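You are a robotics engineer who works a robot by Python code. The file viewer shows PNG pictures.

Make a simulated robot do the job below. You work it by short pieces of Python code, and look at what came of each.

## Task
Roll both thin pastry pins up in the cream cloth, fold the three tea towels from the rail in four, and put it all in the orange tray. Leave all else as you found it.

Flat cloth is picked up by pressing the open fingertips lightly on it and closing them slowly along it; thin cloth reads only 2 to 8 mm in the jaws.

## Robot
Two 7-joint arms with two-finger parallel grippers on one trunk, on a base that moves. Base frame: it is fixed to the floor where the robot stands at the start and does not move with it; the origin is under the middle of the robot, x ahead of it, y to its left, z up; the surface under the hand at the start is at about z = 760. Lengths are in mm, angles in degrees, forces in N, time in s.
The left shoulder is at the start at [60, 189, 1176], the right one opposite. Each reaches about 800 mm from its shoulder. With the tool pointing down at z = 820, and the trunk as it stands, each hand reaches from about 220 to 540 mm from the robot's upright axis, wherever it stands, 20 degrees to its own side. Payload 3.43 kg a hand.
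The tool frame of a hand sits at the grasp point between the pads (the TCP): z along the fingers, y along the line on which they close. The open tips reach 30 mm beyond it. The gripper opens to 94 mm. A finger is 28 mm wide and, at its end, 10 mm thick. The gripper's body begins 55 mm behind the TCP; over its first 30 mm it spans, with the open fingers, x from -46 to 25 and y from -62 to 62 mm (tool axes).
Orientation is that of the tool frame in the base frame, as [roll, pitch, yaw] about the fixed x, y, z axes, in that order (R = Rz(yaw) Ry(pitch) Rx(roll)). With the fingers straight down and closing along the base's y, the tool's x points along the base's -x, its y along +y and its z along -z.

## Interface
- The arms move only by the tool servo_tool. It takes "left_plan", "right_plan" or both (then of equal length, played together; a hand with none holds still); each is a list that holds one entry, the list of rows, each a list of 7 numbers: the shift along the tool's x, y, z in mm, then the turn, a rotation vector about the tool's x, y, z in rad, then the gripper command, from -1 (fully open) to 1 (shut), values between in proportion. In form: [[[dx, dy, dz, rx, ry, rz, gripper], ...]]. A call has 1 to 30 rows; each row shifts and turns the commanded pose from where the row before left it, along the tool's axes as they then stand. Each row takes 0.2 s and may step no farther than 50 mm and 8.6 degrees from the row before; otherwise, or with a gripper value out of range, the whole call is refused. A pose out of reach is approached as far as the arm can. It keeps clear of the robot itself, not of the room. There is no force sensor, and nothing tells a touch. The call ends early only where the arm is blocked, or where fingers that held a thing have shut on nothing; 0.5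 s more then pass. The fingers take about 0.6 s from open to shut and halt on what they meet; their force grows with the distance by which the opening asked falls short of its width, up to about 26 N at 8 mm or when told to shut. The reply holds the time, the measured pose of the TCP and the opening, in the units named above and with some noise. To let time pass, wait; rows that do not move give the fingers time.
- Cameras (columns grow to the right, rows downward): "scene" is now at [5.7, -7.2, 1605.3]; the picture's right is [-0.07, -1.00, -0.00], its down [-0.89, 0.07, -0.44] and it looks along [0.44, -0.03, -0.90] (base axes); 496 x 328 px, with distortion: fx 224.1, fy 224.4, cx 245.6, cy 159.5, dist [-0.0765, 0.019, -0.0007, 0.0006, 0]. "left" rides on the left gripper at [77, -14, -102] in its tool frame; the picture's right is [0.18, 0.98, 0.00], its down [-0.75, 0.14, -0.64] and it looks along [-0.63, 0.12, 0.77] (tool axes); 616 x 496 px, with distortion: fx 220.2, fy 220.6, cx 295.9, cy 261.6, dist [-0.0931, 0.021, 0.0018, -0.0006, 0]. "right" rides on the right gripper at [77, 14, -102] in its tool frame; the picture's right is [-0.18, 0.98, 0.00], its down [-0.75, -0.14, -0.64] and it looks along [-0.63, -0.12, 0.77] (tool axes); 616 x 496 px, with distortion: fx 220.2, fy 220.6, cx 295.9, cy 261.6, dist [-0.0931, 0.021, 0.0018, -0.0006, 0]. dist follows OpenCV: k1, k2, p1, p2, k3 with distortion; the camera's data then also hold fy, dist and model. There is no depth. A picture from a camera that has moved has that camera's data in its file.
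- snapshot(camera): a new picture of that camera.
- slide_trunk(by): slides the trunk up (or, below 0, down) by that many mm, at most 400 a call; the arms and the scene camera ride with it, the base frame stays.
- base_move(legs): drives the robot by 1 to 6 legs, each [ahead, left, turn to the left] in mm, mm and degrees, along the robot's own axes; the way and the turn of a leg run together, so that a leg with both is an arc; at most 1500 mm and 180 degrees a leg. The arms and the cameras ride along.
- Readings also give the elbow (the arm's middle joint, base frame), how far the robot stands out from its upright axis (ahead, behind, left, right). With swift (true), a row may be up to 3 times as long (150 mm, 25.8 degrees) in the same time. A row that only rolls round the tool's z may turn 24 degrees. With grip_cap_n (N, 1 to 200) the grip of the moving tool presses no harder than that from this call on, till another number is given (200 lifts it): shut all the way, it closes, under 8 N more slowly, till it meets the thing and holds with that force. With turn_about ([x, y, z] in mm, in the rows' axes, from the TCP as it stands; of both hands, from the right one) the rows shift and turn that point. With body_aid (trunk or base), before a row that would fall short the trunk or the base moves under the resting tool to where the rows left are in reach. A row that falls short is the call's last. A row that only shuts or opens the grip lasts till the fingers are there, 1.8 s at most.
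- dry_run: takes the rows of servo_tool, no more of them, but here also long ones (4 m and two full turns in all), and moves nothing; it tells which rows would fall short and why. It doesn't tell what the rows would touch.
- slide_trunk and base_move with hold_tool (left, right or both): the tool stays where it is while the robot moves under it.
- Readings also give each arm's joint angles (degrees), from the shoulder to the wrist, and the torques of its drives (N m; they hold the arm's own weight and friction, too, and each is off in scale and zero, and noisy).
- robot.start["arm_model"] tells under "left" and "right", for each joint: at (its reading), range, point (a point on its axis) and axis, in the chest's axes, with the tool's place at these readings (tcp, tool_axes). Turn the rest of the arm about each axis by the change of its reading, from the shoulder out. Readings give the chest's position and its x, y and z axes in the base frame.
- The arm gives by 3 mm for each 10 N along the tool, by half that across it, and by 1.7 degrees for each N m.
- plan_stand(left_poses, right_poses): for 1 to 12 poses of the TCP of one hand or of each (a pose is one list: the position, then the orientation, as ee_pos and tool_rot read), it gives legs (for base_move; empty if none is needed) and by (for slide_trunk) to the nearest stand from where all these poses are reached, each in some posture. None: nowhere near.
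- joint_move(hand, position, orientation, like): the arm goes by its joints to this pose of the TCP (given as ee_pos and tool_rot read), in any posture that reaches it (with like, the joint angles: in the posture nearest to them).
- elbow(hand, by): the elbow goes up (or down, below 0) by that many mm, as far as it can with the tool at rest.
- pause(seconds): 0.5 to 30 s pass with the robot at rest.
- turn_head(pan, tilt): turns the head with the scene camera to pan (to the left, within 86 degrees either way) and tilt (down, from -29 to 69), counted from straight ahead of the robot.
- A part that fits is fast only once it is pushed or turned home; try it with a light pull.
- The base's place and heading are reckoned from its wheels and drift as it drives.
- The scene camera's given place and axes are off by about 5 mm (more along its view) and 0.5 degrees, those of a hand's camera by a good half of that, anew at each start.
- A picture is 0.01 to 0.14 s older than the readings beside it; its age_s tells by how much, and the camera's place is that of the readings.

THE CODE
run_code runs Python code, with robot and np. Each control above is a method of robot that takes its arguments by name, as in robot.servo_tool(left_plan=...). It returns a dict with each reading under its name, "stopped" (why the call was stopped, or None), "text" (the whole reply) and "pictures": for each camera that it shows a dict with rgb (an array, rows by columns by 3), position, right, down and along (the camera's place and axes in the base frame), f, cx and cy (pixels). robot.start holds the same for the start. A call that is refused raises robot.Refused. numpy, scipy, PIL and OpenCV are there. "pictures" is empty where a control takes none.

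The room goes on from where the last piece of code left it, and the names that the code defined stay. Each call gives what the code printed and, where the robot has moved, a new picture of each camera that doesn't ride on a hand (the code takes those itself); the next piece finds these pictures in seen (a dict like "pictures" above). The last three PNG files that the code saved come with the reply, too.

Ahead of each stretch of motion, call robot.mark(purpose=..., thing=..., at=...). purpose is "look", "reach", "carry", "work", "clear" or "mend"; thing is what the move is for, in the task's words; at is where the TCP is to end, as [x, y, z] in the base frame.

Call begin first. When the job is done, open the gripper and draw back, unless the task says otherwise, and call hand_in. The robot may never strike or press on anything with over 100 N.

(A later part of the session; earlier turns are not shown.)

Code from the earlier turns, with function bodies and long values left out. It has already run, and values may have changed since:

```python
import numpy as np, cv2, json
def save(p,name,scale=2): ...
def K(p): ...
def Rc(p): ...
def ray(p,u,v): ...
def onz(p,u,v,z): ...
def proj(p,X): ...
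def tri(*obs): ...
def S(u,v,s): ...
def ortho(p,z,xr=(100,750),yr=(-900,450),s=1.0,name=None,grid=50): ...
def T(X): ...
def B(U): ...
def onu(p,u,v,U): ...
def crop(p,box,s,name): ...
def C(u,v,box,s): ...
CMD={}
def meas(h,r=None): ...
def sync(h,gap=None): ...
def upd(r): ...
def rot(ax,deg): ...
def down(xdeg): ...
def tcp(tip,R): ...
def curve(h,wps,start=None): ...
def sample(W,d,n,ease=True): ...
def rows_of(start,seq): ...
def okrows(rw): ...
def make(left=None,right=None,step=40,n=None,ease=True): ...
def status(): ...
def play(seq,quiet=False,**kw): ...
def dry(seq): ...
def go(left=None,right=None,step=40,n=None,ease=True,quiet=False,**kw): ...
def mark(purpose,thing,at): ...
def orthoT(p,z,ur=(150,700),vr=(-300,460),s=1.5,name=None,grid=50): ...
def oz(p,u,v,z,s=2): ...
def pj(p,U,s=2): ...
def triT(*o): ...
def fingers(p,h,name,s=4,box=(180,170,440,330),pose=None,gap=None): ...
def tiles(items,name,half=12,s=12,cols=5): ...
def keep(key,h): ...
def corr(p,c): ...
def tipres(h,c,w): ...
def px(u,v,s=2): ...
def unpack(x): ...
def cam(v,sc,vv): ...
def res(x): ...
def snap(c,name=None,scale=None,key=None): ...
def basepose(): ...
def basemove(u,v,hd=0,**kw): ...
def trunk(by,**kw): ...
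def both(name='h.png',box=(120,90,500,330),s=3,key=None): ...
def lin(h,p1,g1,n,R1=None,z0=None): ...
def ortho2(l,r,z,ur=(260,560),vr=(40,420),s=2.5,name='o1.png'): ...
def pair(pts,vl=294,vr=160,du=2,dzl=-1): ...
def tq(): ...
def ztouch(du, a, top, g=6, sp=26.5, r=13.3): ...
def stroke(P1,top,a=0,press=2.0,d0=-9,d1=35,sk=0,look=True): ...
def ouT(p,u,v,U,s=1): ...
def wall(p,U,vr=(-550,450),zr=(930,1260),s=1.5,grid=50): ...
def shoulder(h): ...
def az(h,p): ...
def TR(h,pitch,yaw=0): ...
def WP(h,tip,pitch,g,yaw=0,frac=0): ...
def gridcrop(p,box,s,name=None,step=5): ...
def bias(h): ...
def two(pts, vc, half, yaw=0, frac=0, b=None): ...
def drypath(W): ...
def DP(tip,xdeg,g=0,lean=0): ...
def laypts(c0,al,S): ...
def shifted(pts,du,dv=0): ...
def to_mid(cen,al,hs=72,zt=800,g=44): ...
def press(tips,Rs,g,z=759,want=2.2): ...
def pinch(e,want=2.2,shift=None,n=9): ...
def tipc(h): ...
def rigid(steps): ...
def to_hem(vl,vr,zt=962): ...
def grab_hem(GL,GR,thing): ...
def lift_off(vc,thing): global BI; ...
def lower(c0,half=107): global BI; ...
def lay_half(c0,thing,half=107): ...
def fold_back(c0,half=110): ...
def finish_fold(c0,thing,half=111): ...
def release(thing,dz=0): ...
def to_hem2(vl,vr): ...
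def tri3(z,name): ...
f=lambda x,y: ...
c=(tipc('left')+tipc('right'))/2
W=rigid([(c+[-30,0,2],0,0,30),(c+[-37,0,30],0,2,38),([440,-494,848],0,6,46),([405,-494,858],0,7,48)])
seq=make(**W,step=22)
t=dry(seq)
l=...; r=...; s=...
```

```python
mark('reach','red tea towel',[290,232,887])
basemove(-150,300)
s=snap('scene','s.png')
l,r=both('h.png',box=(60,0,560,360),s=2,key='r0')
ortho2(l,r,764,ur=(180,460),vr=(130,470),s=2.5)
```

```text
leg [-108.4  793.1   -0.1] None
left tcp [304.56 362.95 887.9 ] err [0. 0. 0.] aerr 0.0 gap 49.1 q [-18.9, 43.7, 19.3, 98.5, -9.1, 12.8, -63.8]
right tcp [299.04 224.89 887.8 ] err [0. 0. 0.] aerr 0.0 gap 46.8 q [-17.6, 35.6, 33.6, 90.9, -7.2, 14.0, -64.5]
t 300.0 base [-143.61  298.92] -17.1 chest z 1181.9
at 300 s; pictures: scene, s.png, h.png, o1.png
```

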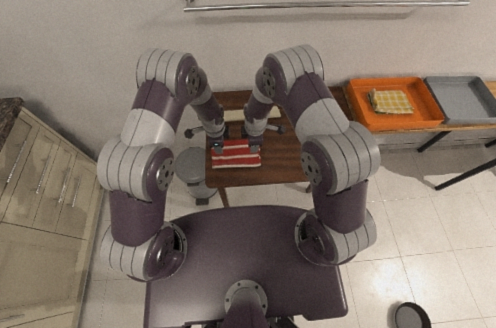

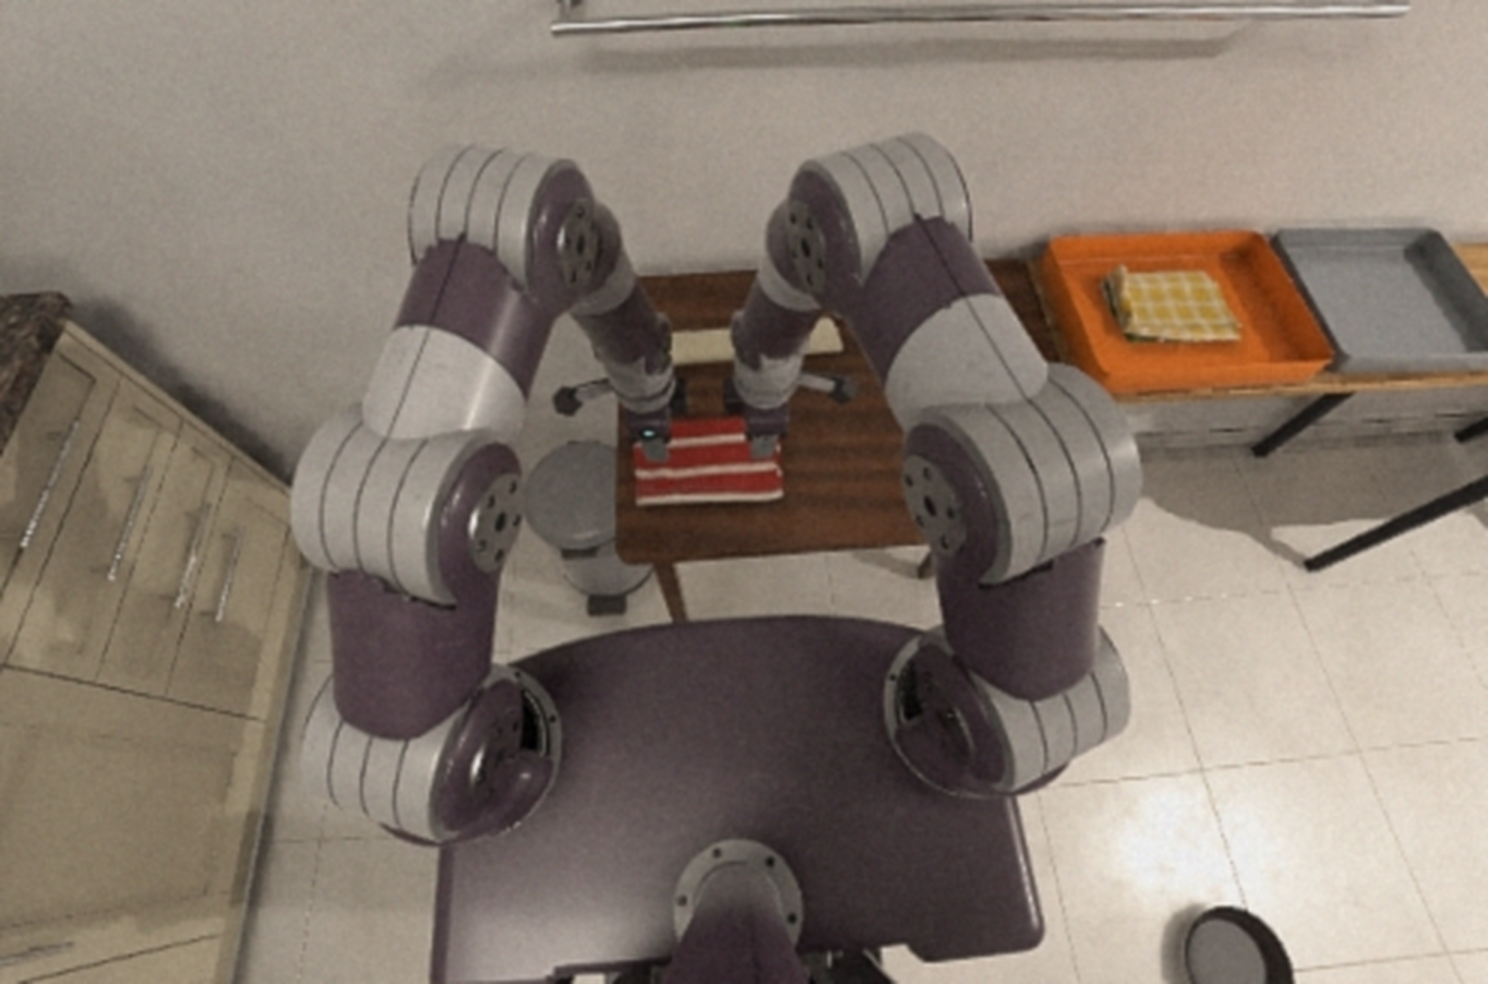

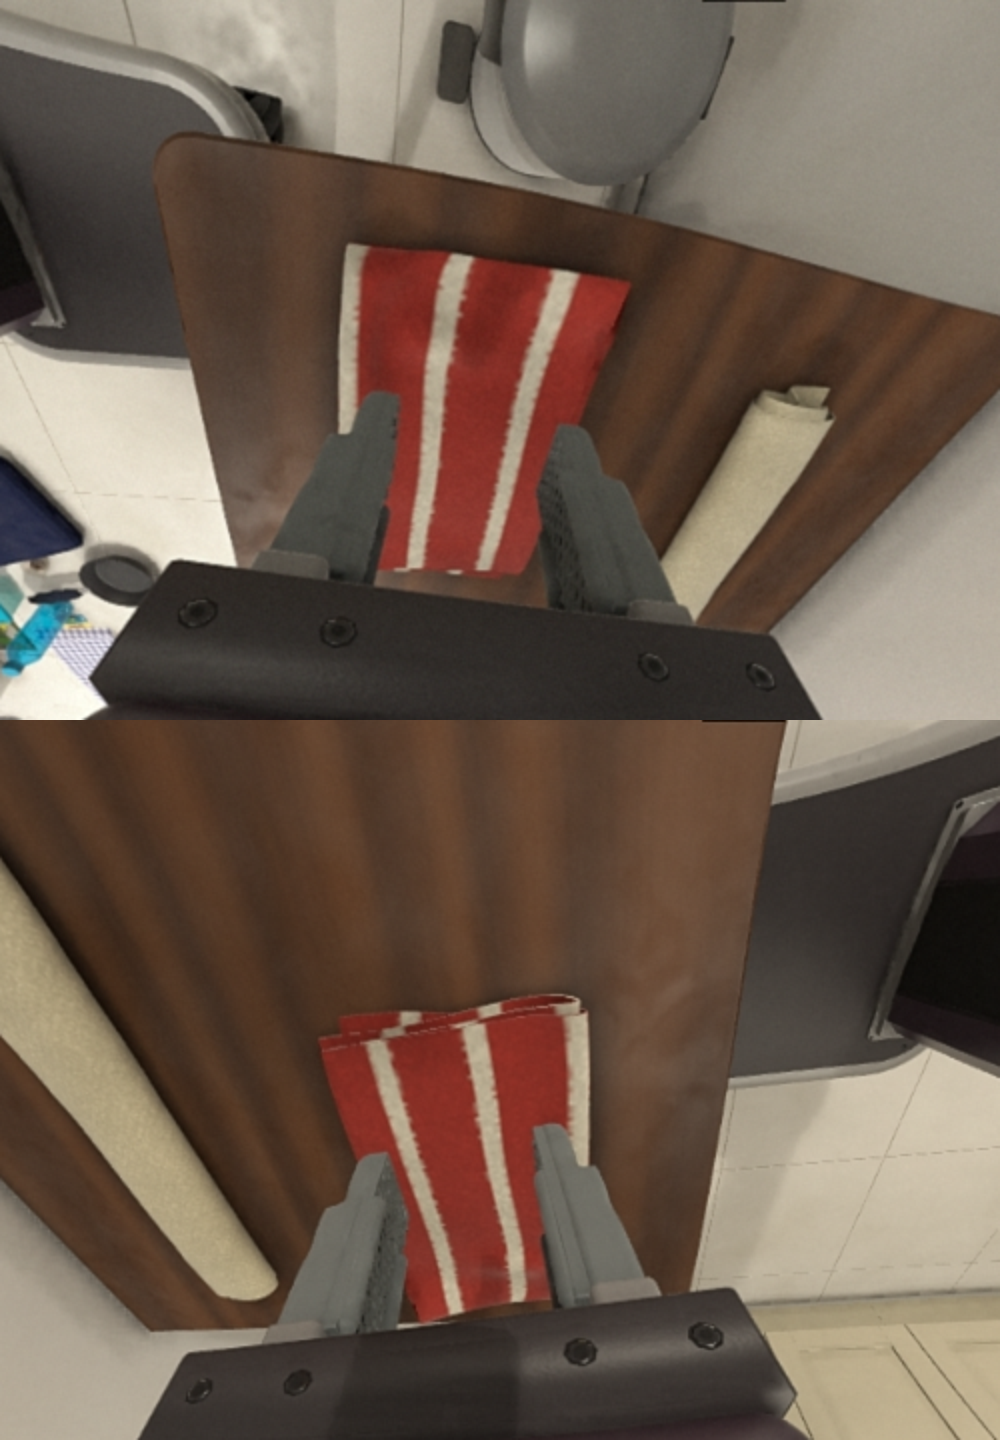

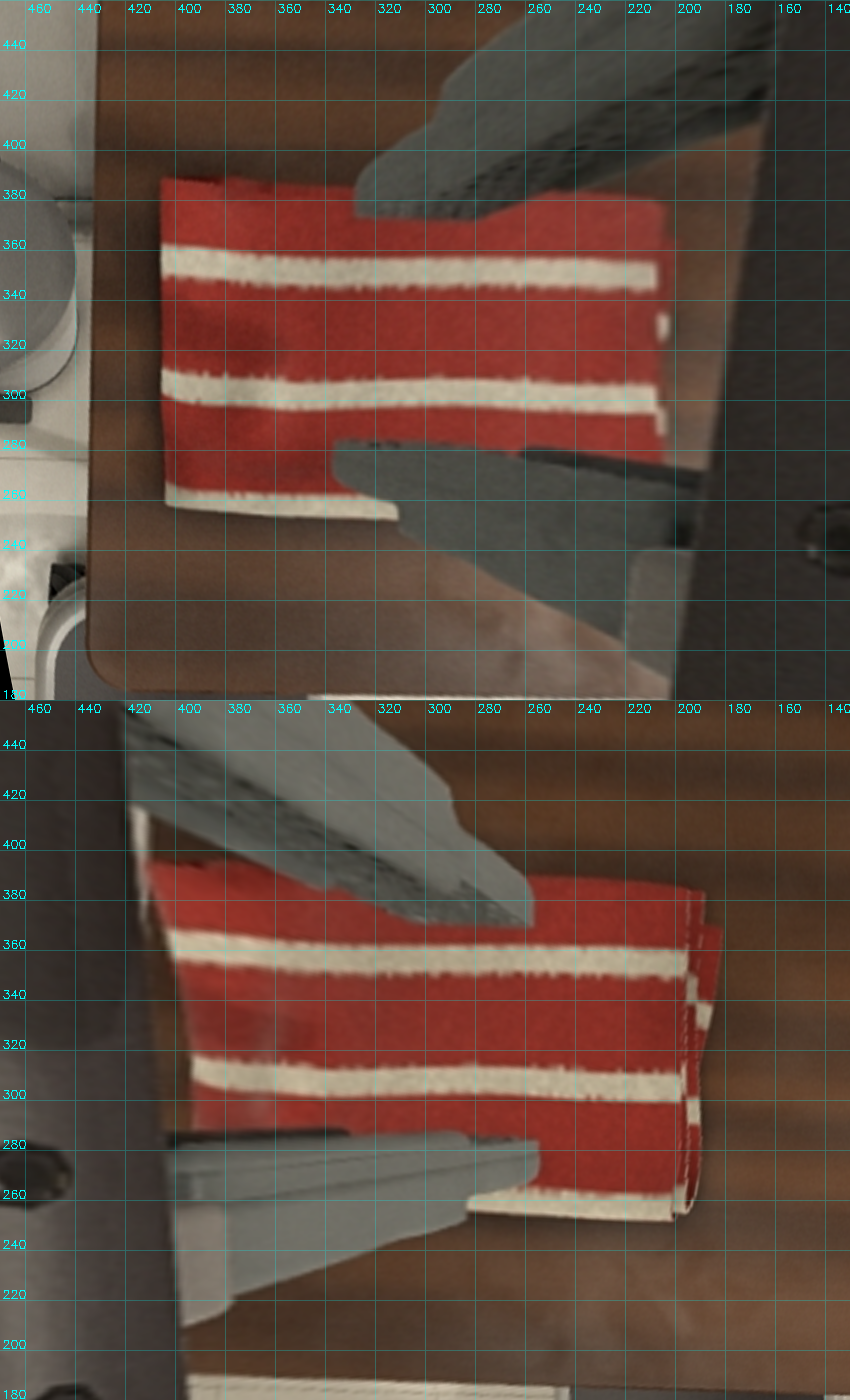

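```python
RLt=rot('v',-5)@down(88.5);RRt=rot('v',-5)@down(-91.5)
tips={'left':(271,367),'right':(269.5,229)};Rs={'left':RLt,'right':RRt}
mark('reach','red tea towel',[267,229,790])
seq=make(**{h:[(tcp([tips[h][0]+4,tips[h][1],805],Rs[h]),Rs[h],48),(tcp([*tips[h],775],Rs[h]),Rs[h],48)] for h in tips},step=22);t=dry(seq)
if 'every row' in t:
    play(seq,quiet=True)
    e=press(tips,Rs,48,z=759)
    status()
    l,r=both('h.png',box=(120,100,500,330),s=2.6)
```

```text
6 rows: every row is in reach
["left joints allow a turn about the tool's z of: [240.0, -230.0]", "right joints allow a turn about the tool's z of: [230.0, -240.0]"]
["left joints allow a turn about the tool's z of: [250.0, -230.0]", "right joints allow a turn about the tool's z of: [230.0, -250.0]"]
press err {'left': np.float64(2.4141590572475025), 'right': np.float64(1.4141590572477298)} touch z {'left': np.float64(761.3), 'right': np.float64(760.3)}
left tcp [268.02 366.93 791.3 ] err [-0.22 -0.09  1.73] aerr 0.2 gap 48.8 q [-20.1, 49.0, 38.5, 84.0, -28.0, 4.2, -43.0]
right tcp [266.72 229.09 790.3 ] err [ 0.13 -0.32  1.63] aerr 0.3 gap 46.7 q [-19.5, 47.2, 42.5, 81.1, -16.9, 4.6, -52.8]
t 302.4 base [-143.64  299.02] -17.1 chest z 1182.4
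at 302 s; pictures: scene, h.png
```

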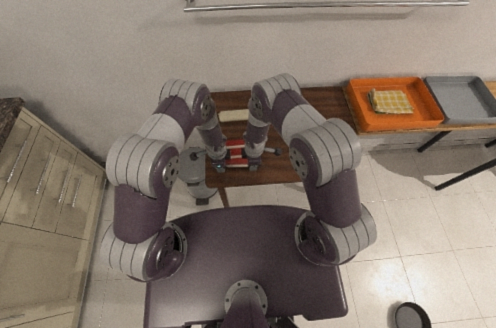

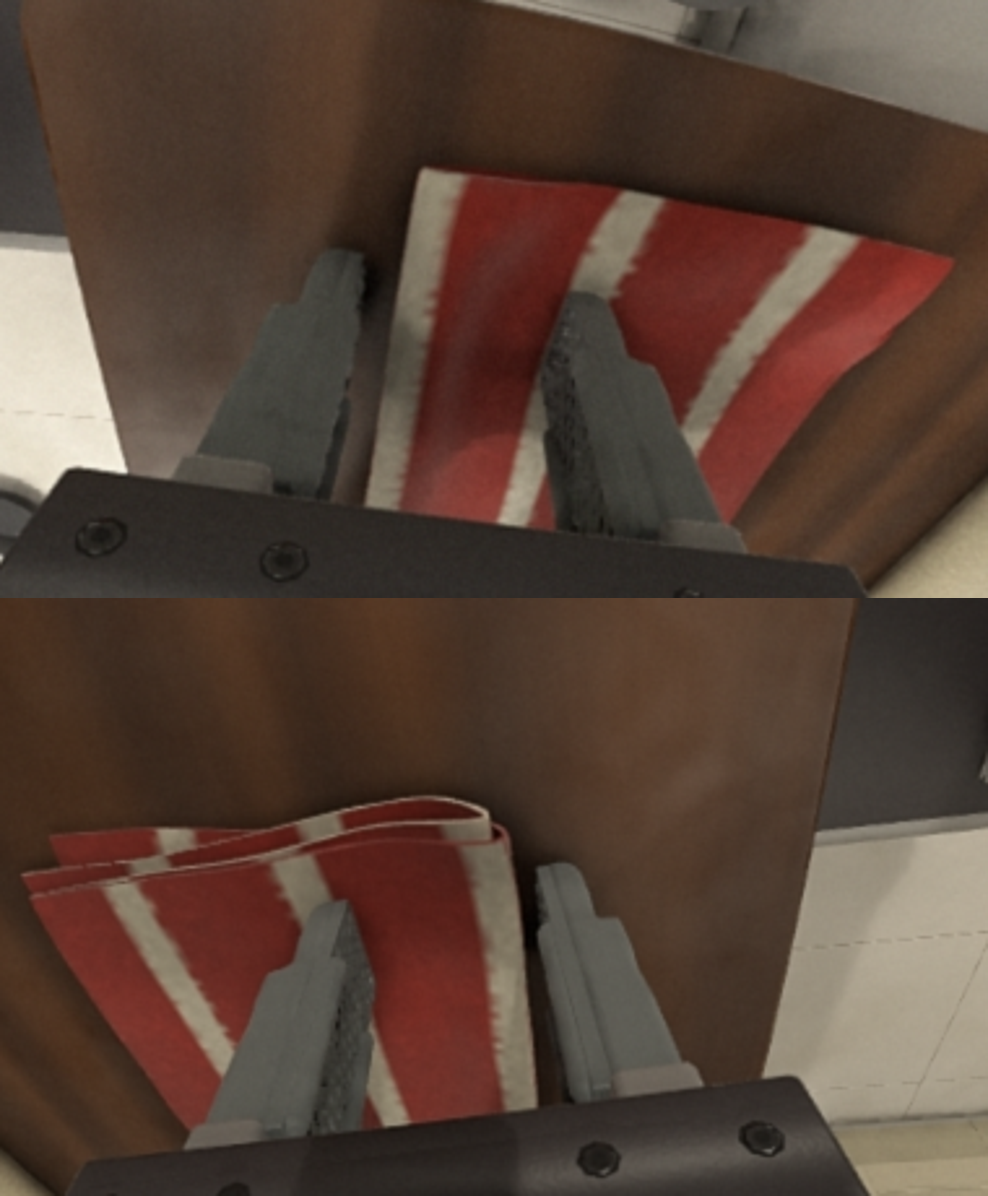

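```python
mark('reach','red tea towel',[281,229,792])
seq={}
for h,dz in(('left',2.0),('right',1.3)):
    p0,R,g=CMD[h];n=10
    seq[h]=[(p0+np.array([15,0,dz])*(i+1)/n,R,48*(1-(i+1)/n)) for i in range(n)];seq[h]+=[seq[h][-1]]*2
play(seq)
mark('carry','red tea towel',[286,229,822])
c=(tipc('left')+tipc('right'))/2
go(**rigid([(c+[5,0,30],0,0,0)]),n=3)
l,r=both('h.png',box=(120,100,500,330),s=2.6)
```

```text
["left joints allow a turn about the tool's z of: [200.0, -240.0]", "right joints allow a turn about the tool's z of: [230.0, -210.0]"]
left tcp [282.93 366.24 792.9 ] err [-0.31 -0.78  1.33] aerr 0.2 gap 7.0 q [-19.2, 55.5, 26.6, 89.2, -21.4, 4.4, -50.5]
right tcp [281.02 229.05 790.9 ] err [-0.57 -0.36  0.93] aerr 0.3 gap 5.8 q [-19.0, 49.2, 39.8, 79.7, -15.7, 6.7, -54.4]
t 304.9 base [-143.74  298.99] -17.1 chest z 1182.2
["left joints allow a turn about the tool's z of: [130.0, -240.0]", "right joints allow a turn about the tool's z of: [230.0, -120.0]"]
left tcp [287.96 366.16 821.3 ] err [-0.28 -0.86  0.53] aerr 0.3 gap 3.4 q [-19.0, 53.5, 20.7, 95.4, -14.9, 6.0, -57.2]
right tcp [286.73 228.44 821.5 ] err [ 0.13 -0.96  0.73] aerr 0.3 gap 5.8 q [-18.7, 44.9, 37.4, 84.2, -12.2, 8.8, -58.3]
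t 306.0 base [-143.64  299.02] -17.1 chest z 1182.1
at 306 s; pictures: scene, h.png
```

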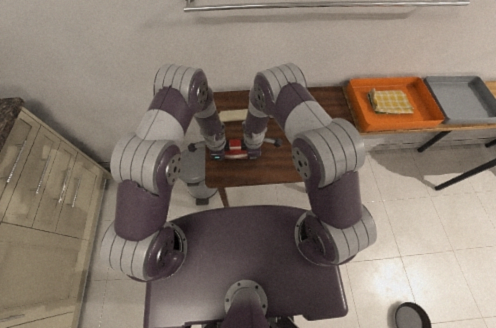

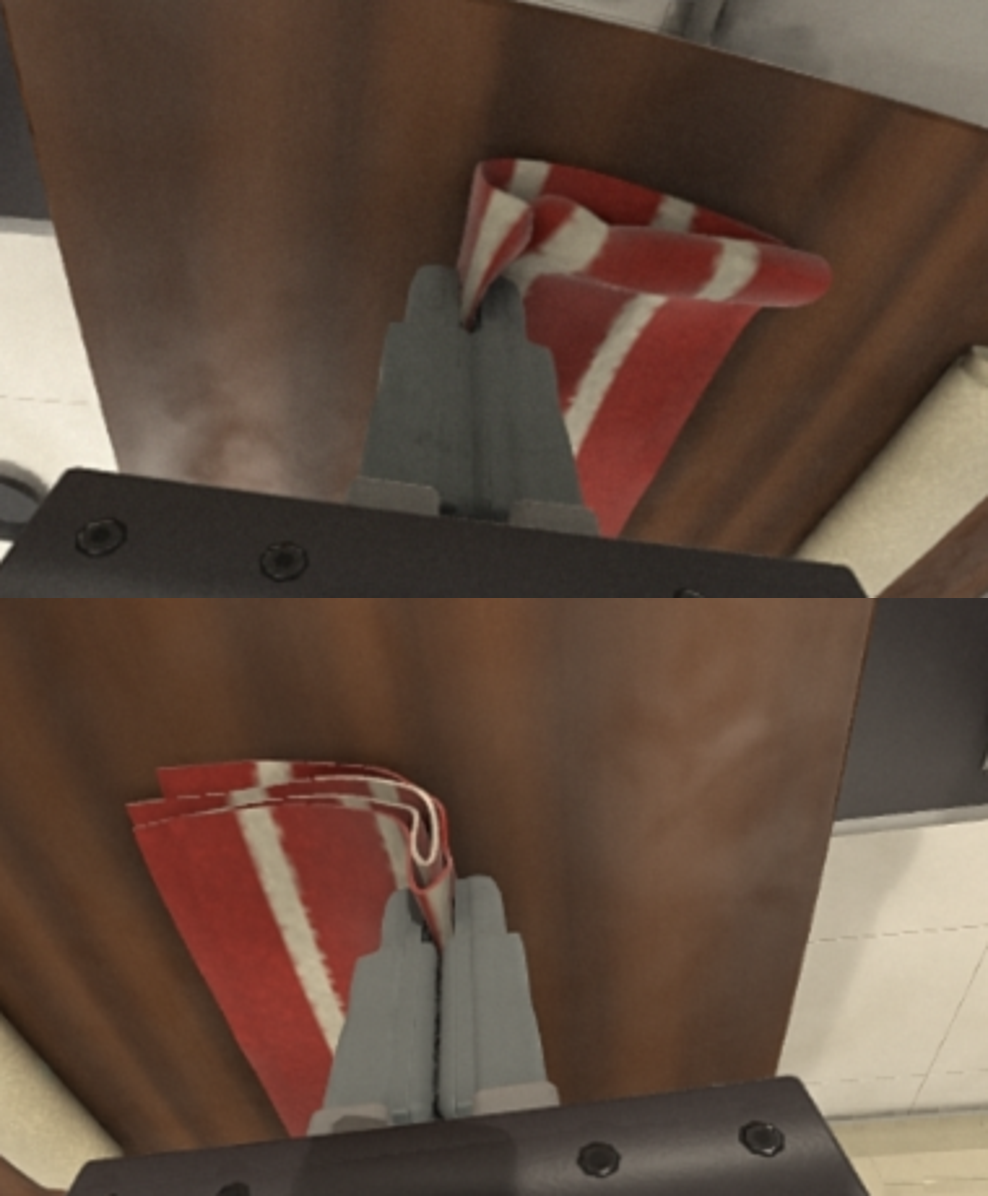

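```python
c=(tipc('left')+tipc('right'))/2;print(c)
W=rigid([([312,298,838],0,-1,0),([345,298,890],0,-4,0),([415,298,965],0,-11,0)])
seq=make(**W,step=24);t=dry(seq)
if 'every row' in t:
    mark('carry','red tea towel',W['right'][-1][0]);play(seq)
    s=snap('scene');crop(s,(180,85,300,175),8,'c.png')
    l,r=both('h.png',box=(120,80,500,330),s=2.6)
```

```text
[290.03 298.21 790.89]
10 rows: every row is in reach
["left joints allow a turn about the tool's z of: [100.0, -240.0]", "right joints allow a turn about the tool's z of: [240.0, -100.0]"]
left tcp [408.   366.89 994.2 ] err [0.45 0.01 0.36] aerr 0.2 gap 3.4 q [-15.4, 41.8, 7.4, 90.9, -10.2, 24.8, -66.9]
right tcp [405.77 228.66 993.3 ] err [-0.14 -0.6  -0.54] aerr 0.4 gap 5.6 q [-15.6, 34.3, 23.2, 80.3, -9.6, 27.3, -65.4]
t 308.4 base [-143.74  298.99] -17.1 chest z 1182.1
at 309 s; pictures: scene, c.png, h.png
```

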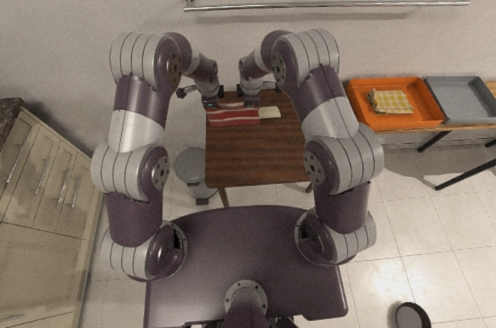

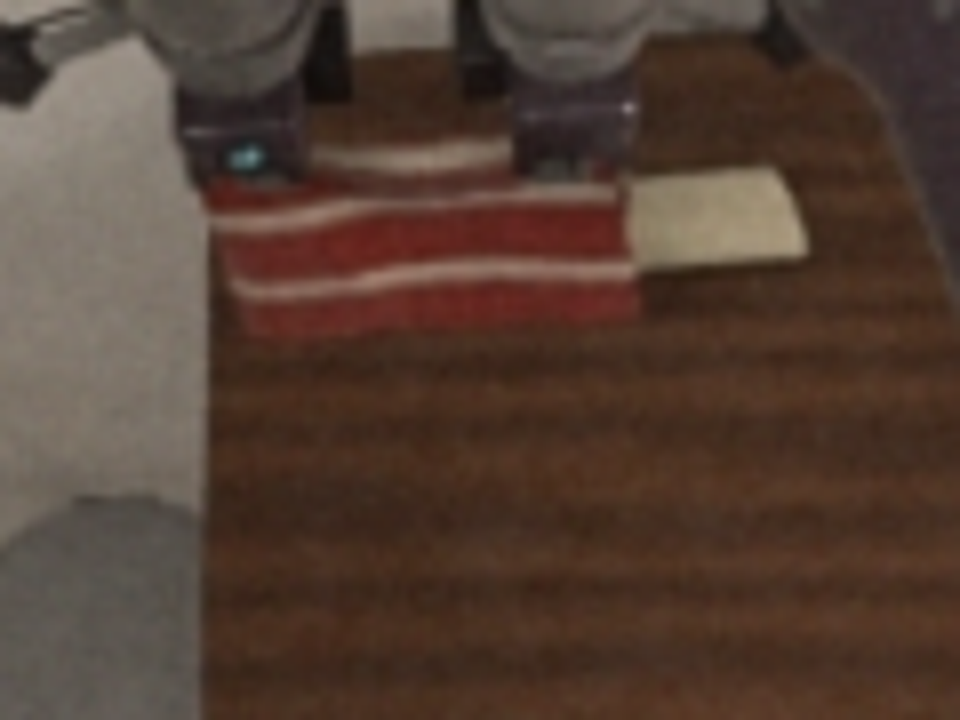

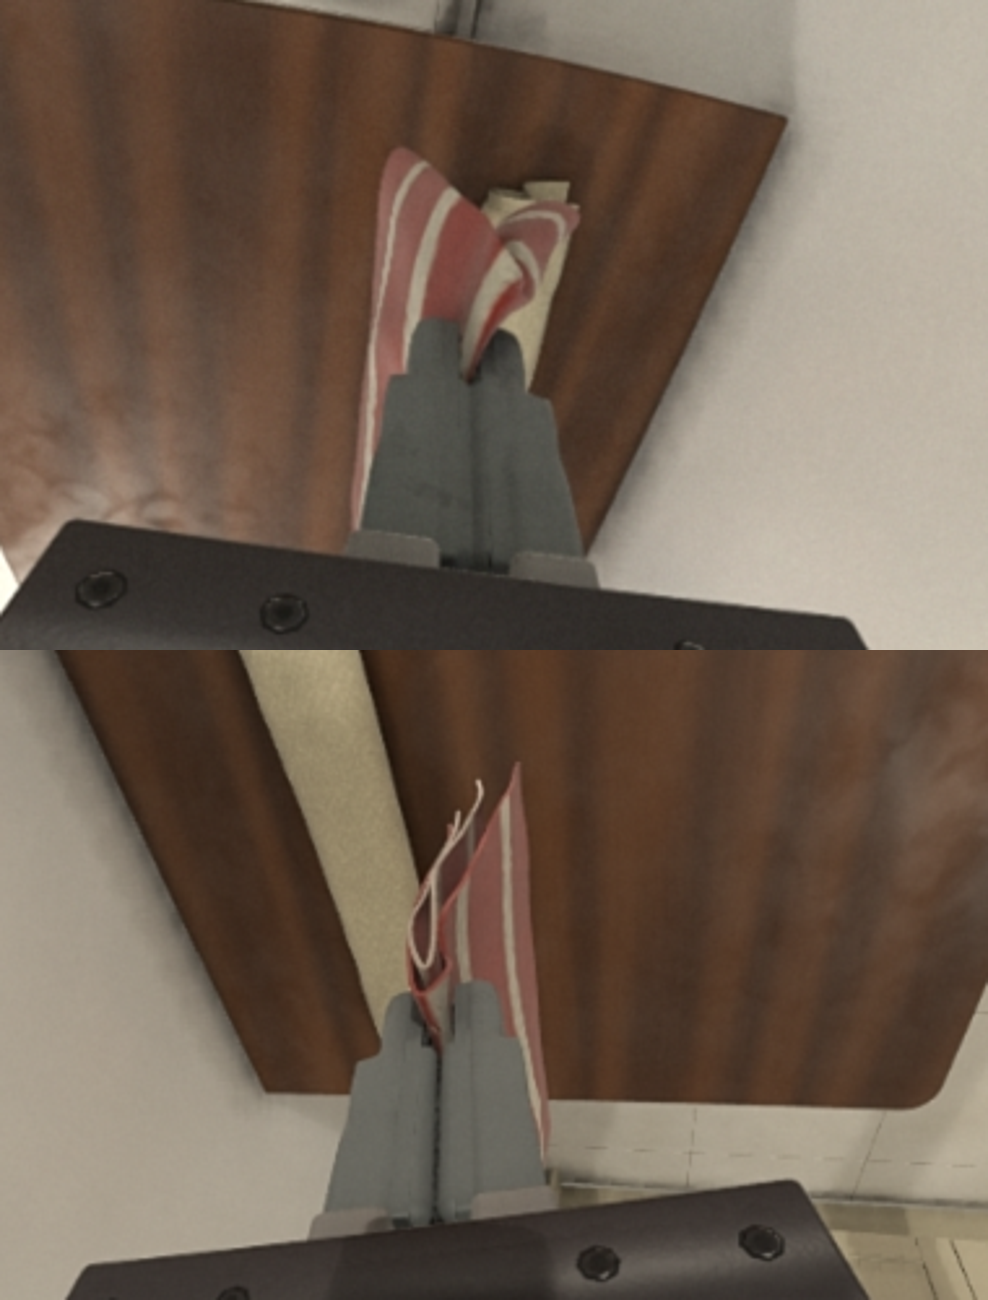

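```python
f=lambda x,y:(x/2.6+120,y/2.6+80)
print('left low',triT((l,*f(398,148),1),(s,180+250/8,85+338/8,1)),'right low',triT((r,*f(519,762-650),1),(s,180+640/8,85+317/8,1)))
mark('carry','red tea towel',[508,-560,993])
basemove(-42,-487)
s=snap('scene');crop(s,(180,85,300,175),8,'c.png')
l,r=both('h.png',box=(60,0,560,360),s=2)
ortho2(l,r,774,ur=(360,700),vr=(-700,-280),s=2)
```

```text
left low (array([425.87, 392.83, 819.6 ]), [3.9, 3.9]) right low (array([416.62, 185.67, 819.9 ]), [1.1, 1.1])
leg [ 105.9 -785.4    0.6] None
left tcp [ 507.84 -425.07  994.2 ] err [0. 0. 0.] aerr 0.0 gap 3.4 q [-15.5, 41.8, 7.4, 90.9, -10.3, 24.8, -66.7]
right tcp [ 507.37 -562.57  993.9 ] err [0. 0. 0.] aerr 0.0 gap 5.6 q [-15.6, 34.3, 23.2, 80.2, -9.6, 27.3, -65.5]
t 313.3 base [ -39.35 -493.18] -17.0 chest z 1182.0
at 314 s; pictures: scene, c.png, h.png, o1.png
```

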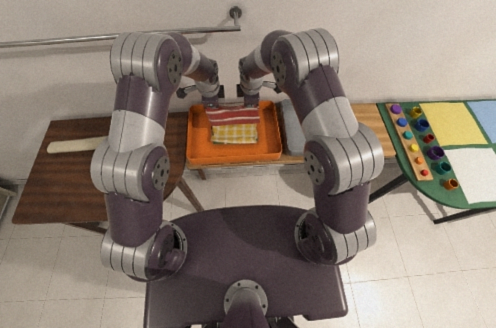

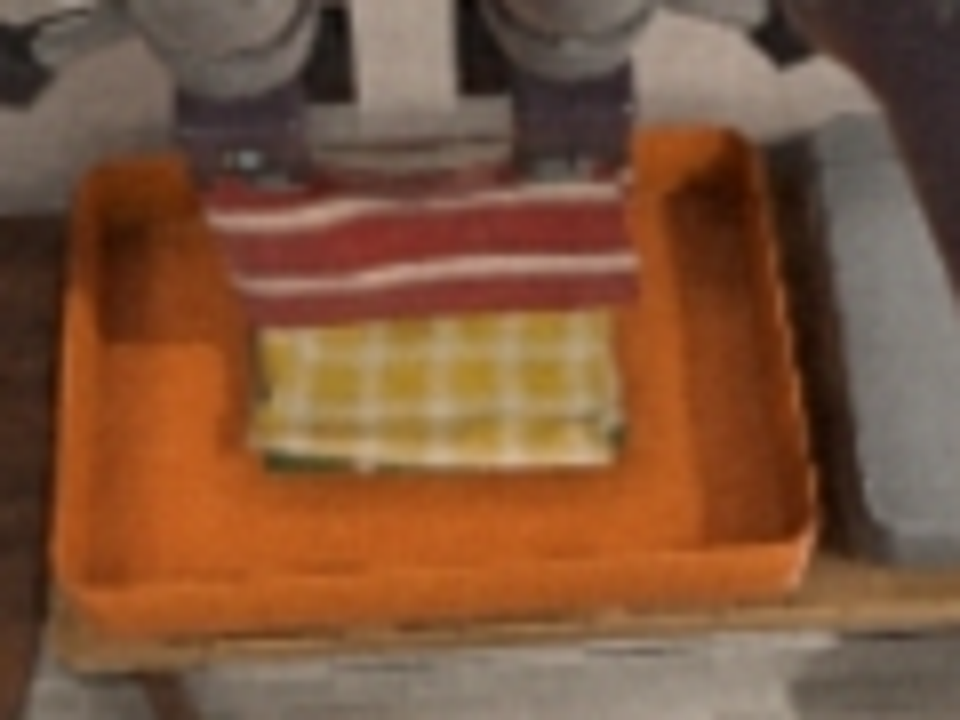

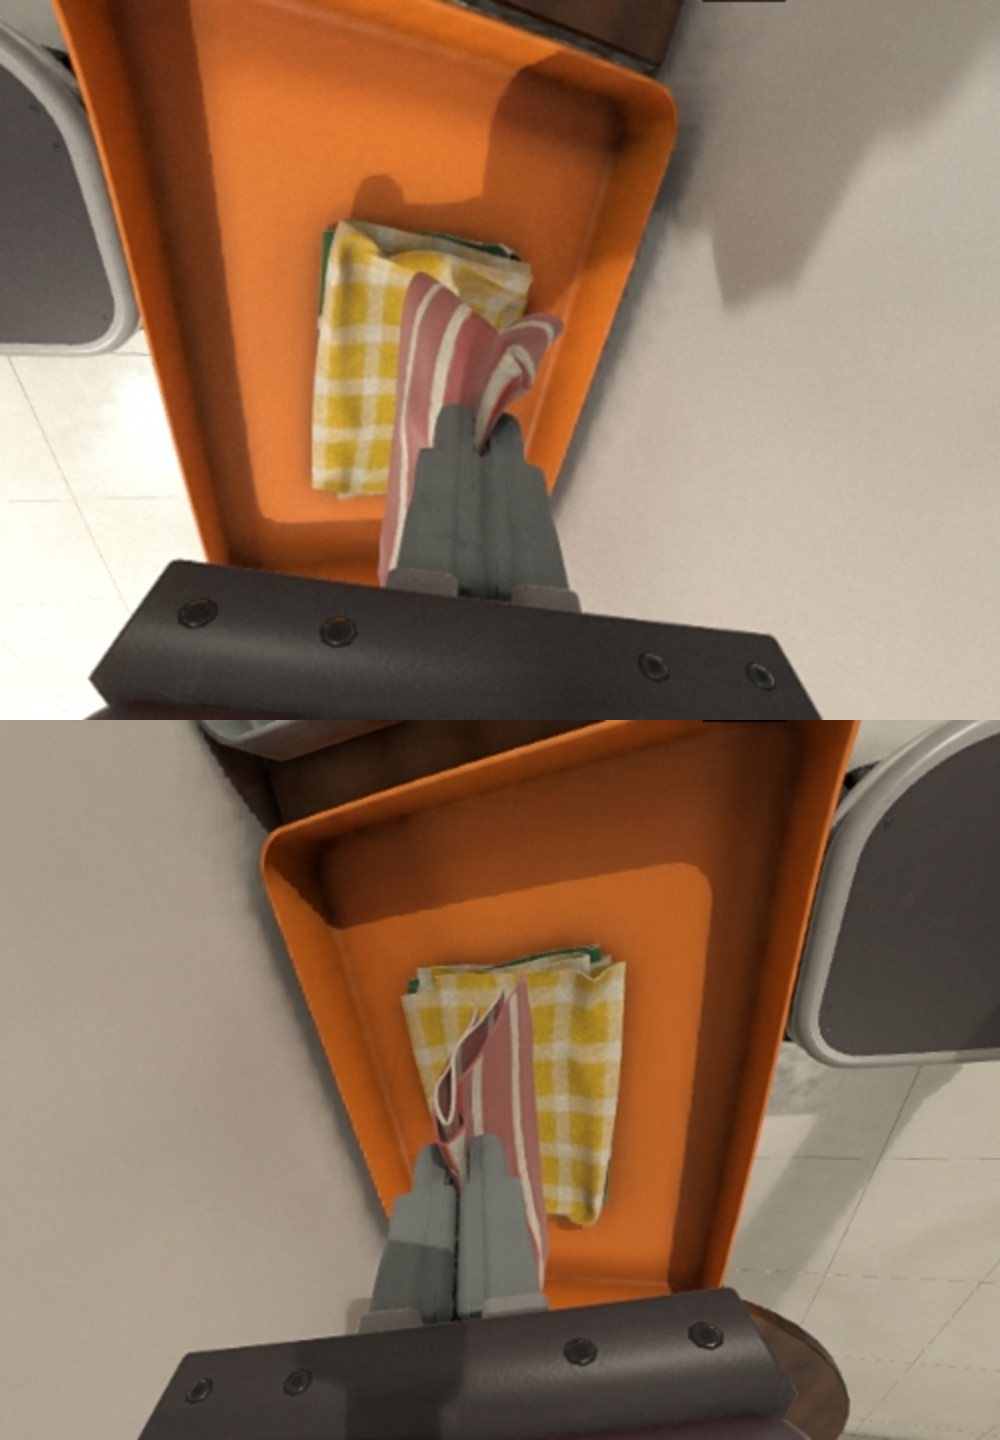

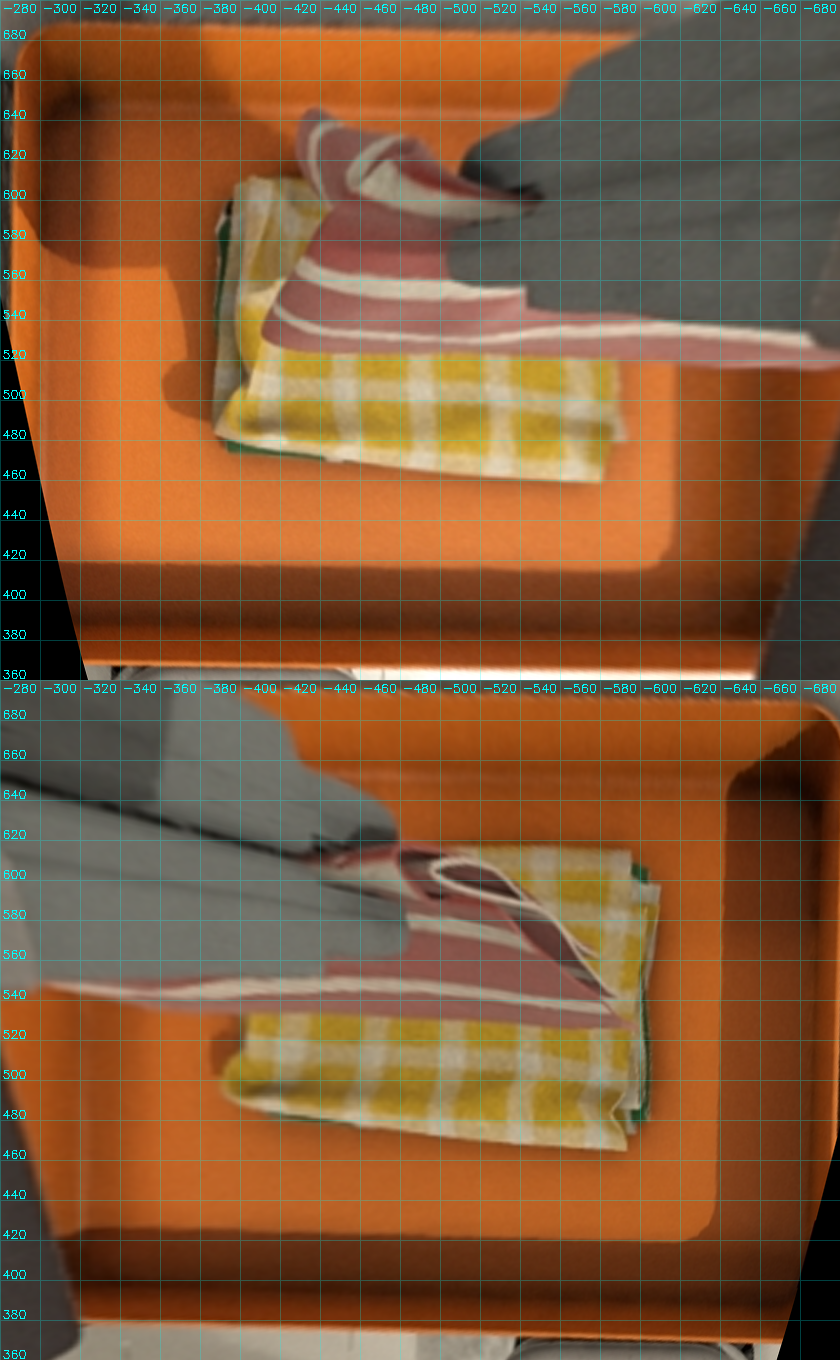

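```python
c=(tipc('left')+tipc('right'))/2;print(c,tipc('left')-tipc('right'),np.degrees(np.arcsin(CMD['left'][1][0,2])))
W=rigid([([585,-499,950],0,-8,0),([624,-503,906],0,-13,0)])
seq=make(**W,step=24);t=dry(seq)
if 'every row' in t:
    mark('carry','red tea towel',[485,-560,820]);play(seq,quiet=True)
    W=rigid([([602,-502,894],0,0,0),([572,-498,870],0,2,0),([540,-494,840],0,7,0),([512,-491,812],0,12,0),([494,-490,792],0,16,0)])
    seq=make(**W,step=16);t=dry(seq)
    l0,r0=both('h0.png',box=(60,0,560,360),s=2)
    if 'every row' in t:
        play(seq)
        l,r=both('h.png',box=(60,60,560,360),s=2)
```

```text
[ 515.77 -493.9   965.18] [  0.57 137.59   0.33] 15.902605278592391
7 rows: every row is in reach
["left joints allow a turn about the tool's z of: [120.0, -230.0]", "right joints allow a turn about the tool's z of: [240.0, -120.0]"]
12 rows: every row is in reach
["left joints allow a turn about the tool's z of: [120.0, -240.0]", "right joints allow a turn about the tool's z of: [230.0, -120.0]"]
left tcp [ 487.93 -421.58  821.9 ] err [ 0.34 -0.41  0.66] aerr 0.2 gap 3.4 q [-15.4, 64.0, 10.6, 83.5, -21.1, 10.0, -55.2]
right tcp [ 487.62 -558.92  821.8 ] err [ 0.5  -0.25  0.53] aerr 0.3 gap 4.1 q [-16.3, 56.5, 27.3, 70.8, -15.6, 13.4, -57.8]
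t 319.0 base [ -39.35 -493.18] -17.0 chest z 1181.8
at 319 s; pictures: scene, h0.png, h.png
```

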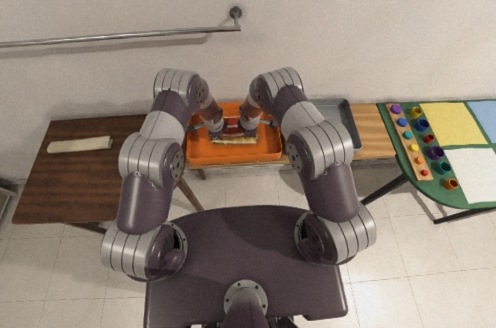

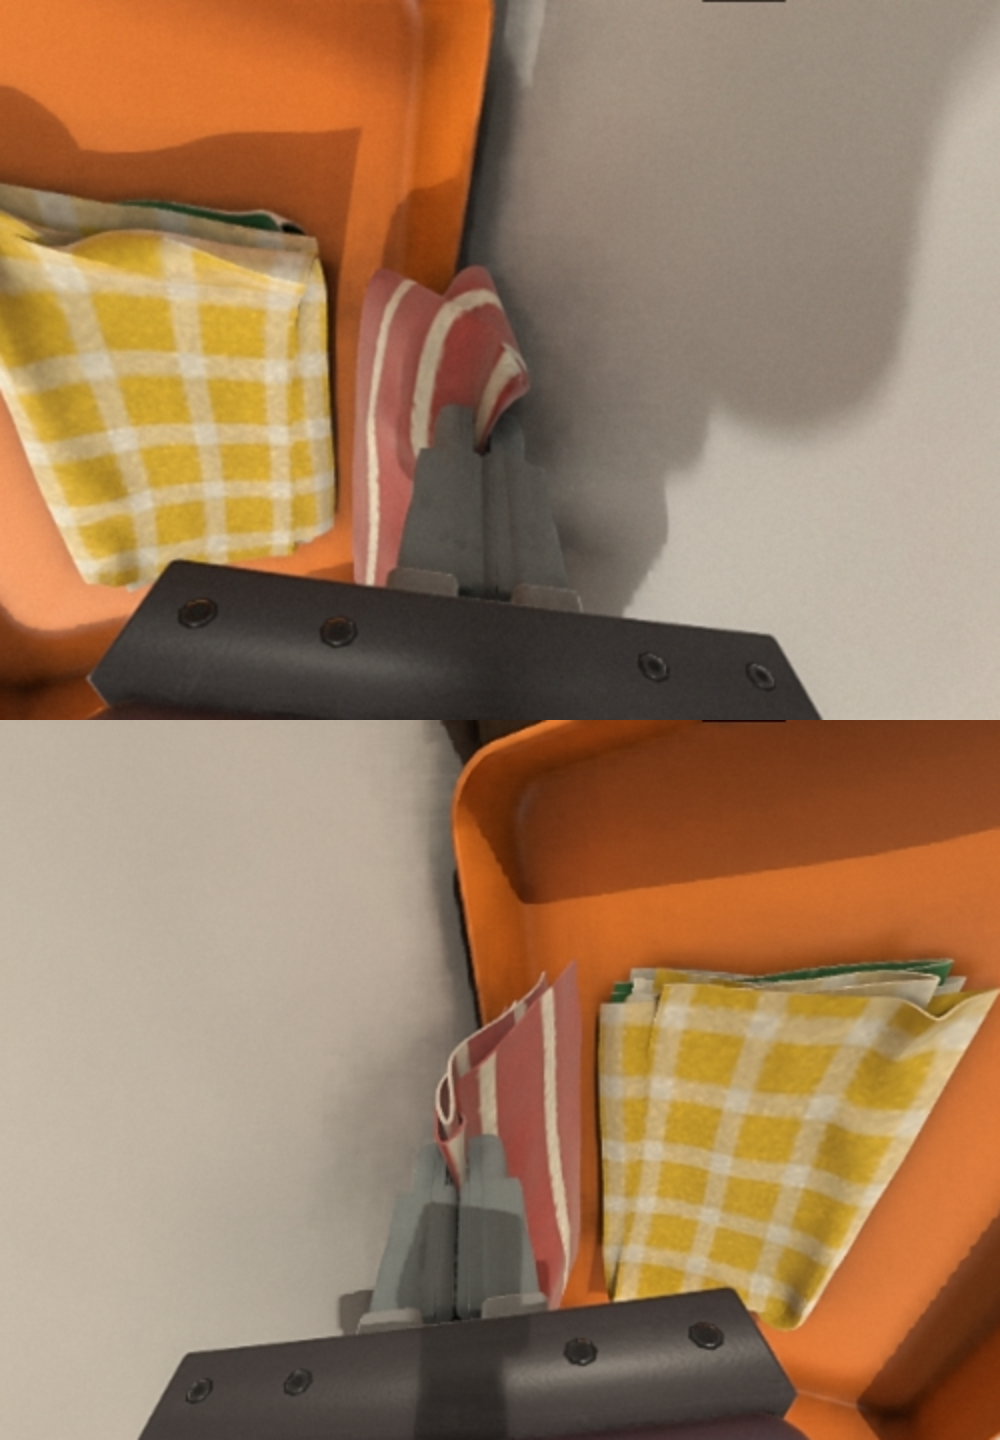

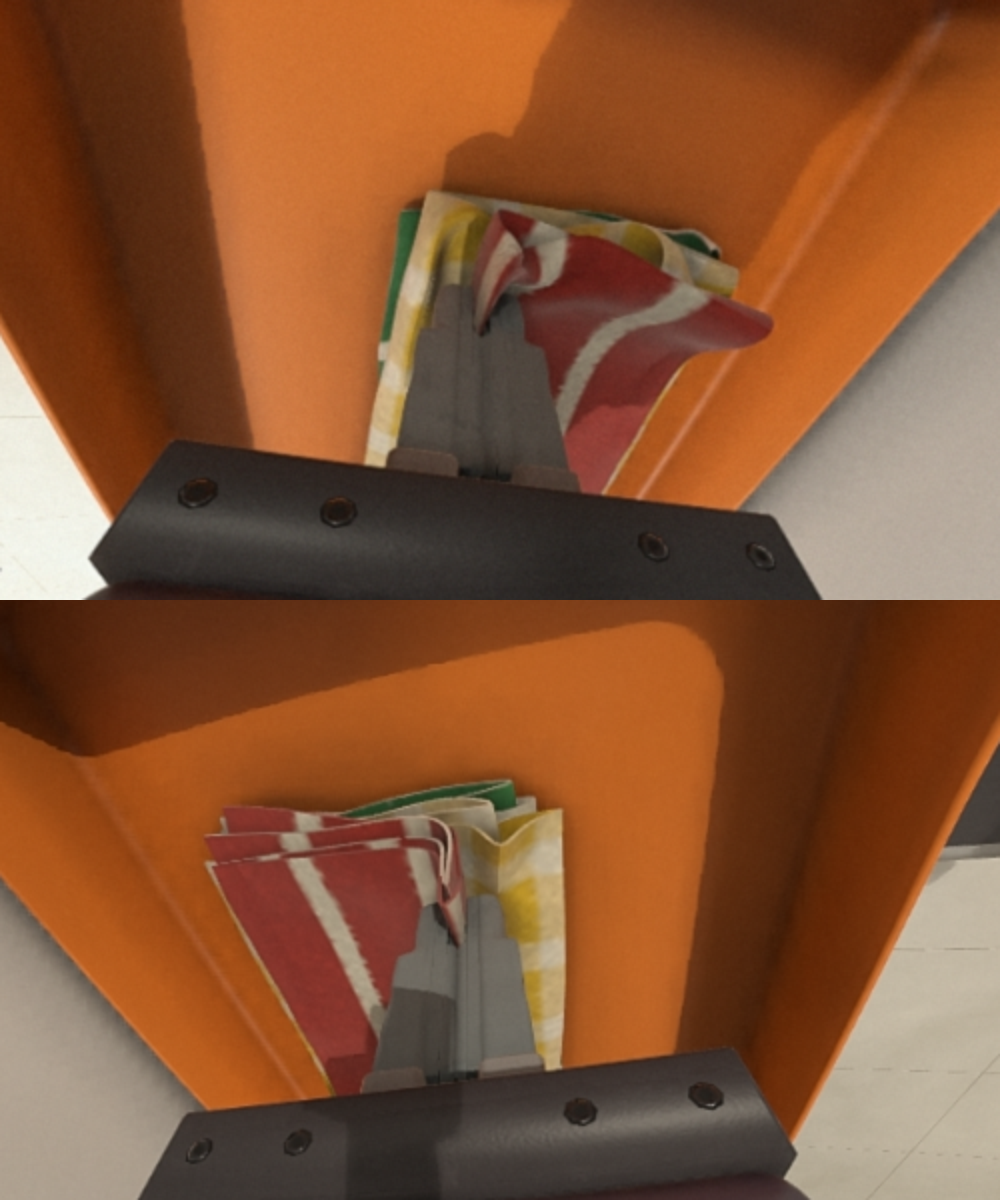

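```python
c=(tipc('left')+tipc('right'))/2;print(c)
W=rigid([(c+[-8,0,3],0,0,24)]);mark('clear','red tea towel',[500,-560,900]);go(**W,n=2,quiet=True)
W=rigid([(c+[-28,0,8],0,0,30),(c+[-33,0,34],0,3,42),([500,-490,872],0,10,78)]);seq=make(**W,step=22);t=dry(seq)
if 'every row' in t:
    play(seq)
    s=snap('scene');crop(s,(180,85,300,175),8,'c.png')
    l,r=both('h.png',box=(100,20,556,330),s=2.2,key='pile')
    ortho2(l,r,788,ur=(360,700),vr=(-660,-320),s=2.5)
```

```text
[ 494. -490.  792.]
["left joints allow a turn about the tool's z of: [120.0, -240.0]", "right joints allow a turn about the tool's z of: [230.0, -120.0]"]
7 rows: every row is in reach
["left joints allow a turn about the tool's z of: [90.0, -250.0]", "right joints allow a turn about the tool's z of: [240.0, -100.0]"]
left tcp [ 498.52 -421.78  902.8 ] err [-0.24 -0.59  0.84] aerr 0.2 gap 78.2 q [-13.9, 60.6, 0.4, 82.6, -1.2, 33.4, -76.3]
right tcp [ 498.1  -559.78  902.5 ] err [-0.2  -1.09  0.53] aerr 0.3 gap 78.0 q [-14.7, 53.2, 17.5, 70.3, -1.1, 36.3, -73.4]
t 321.8 base [ -39.35 -493.18] -17.0 chest z 1181.8
at 322 s; pictures: scene, c.png, h.png, o1.png
```

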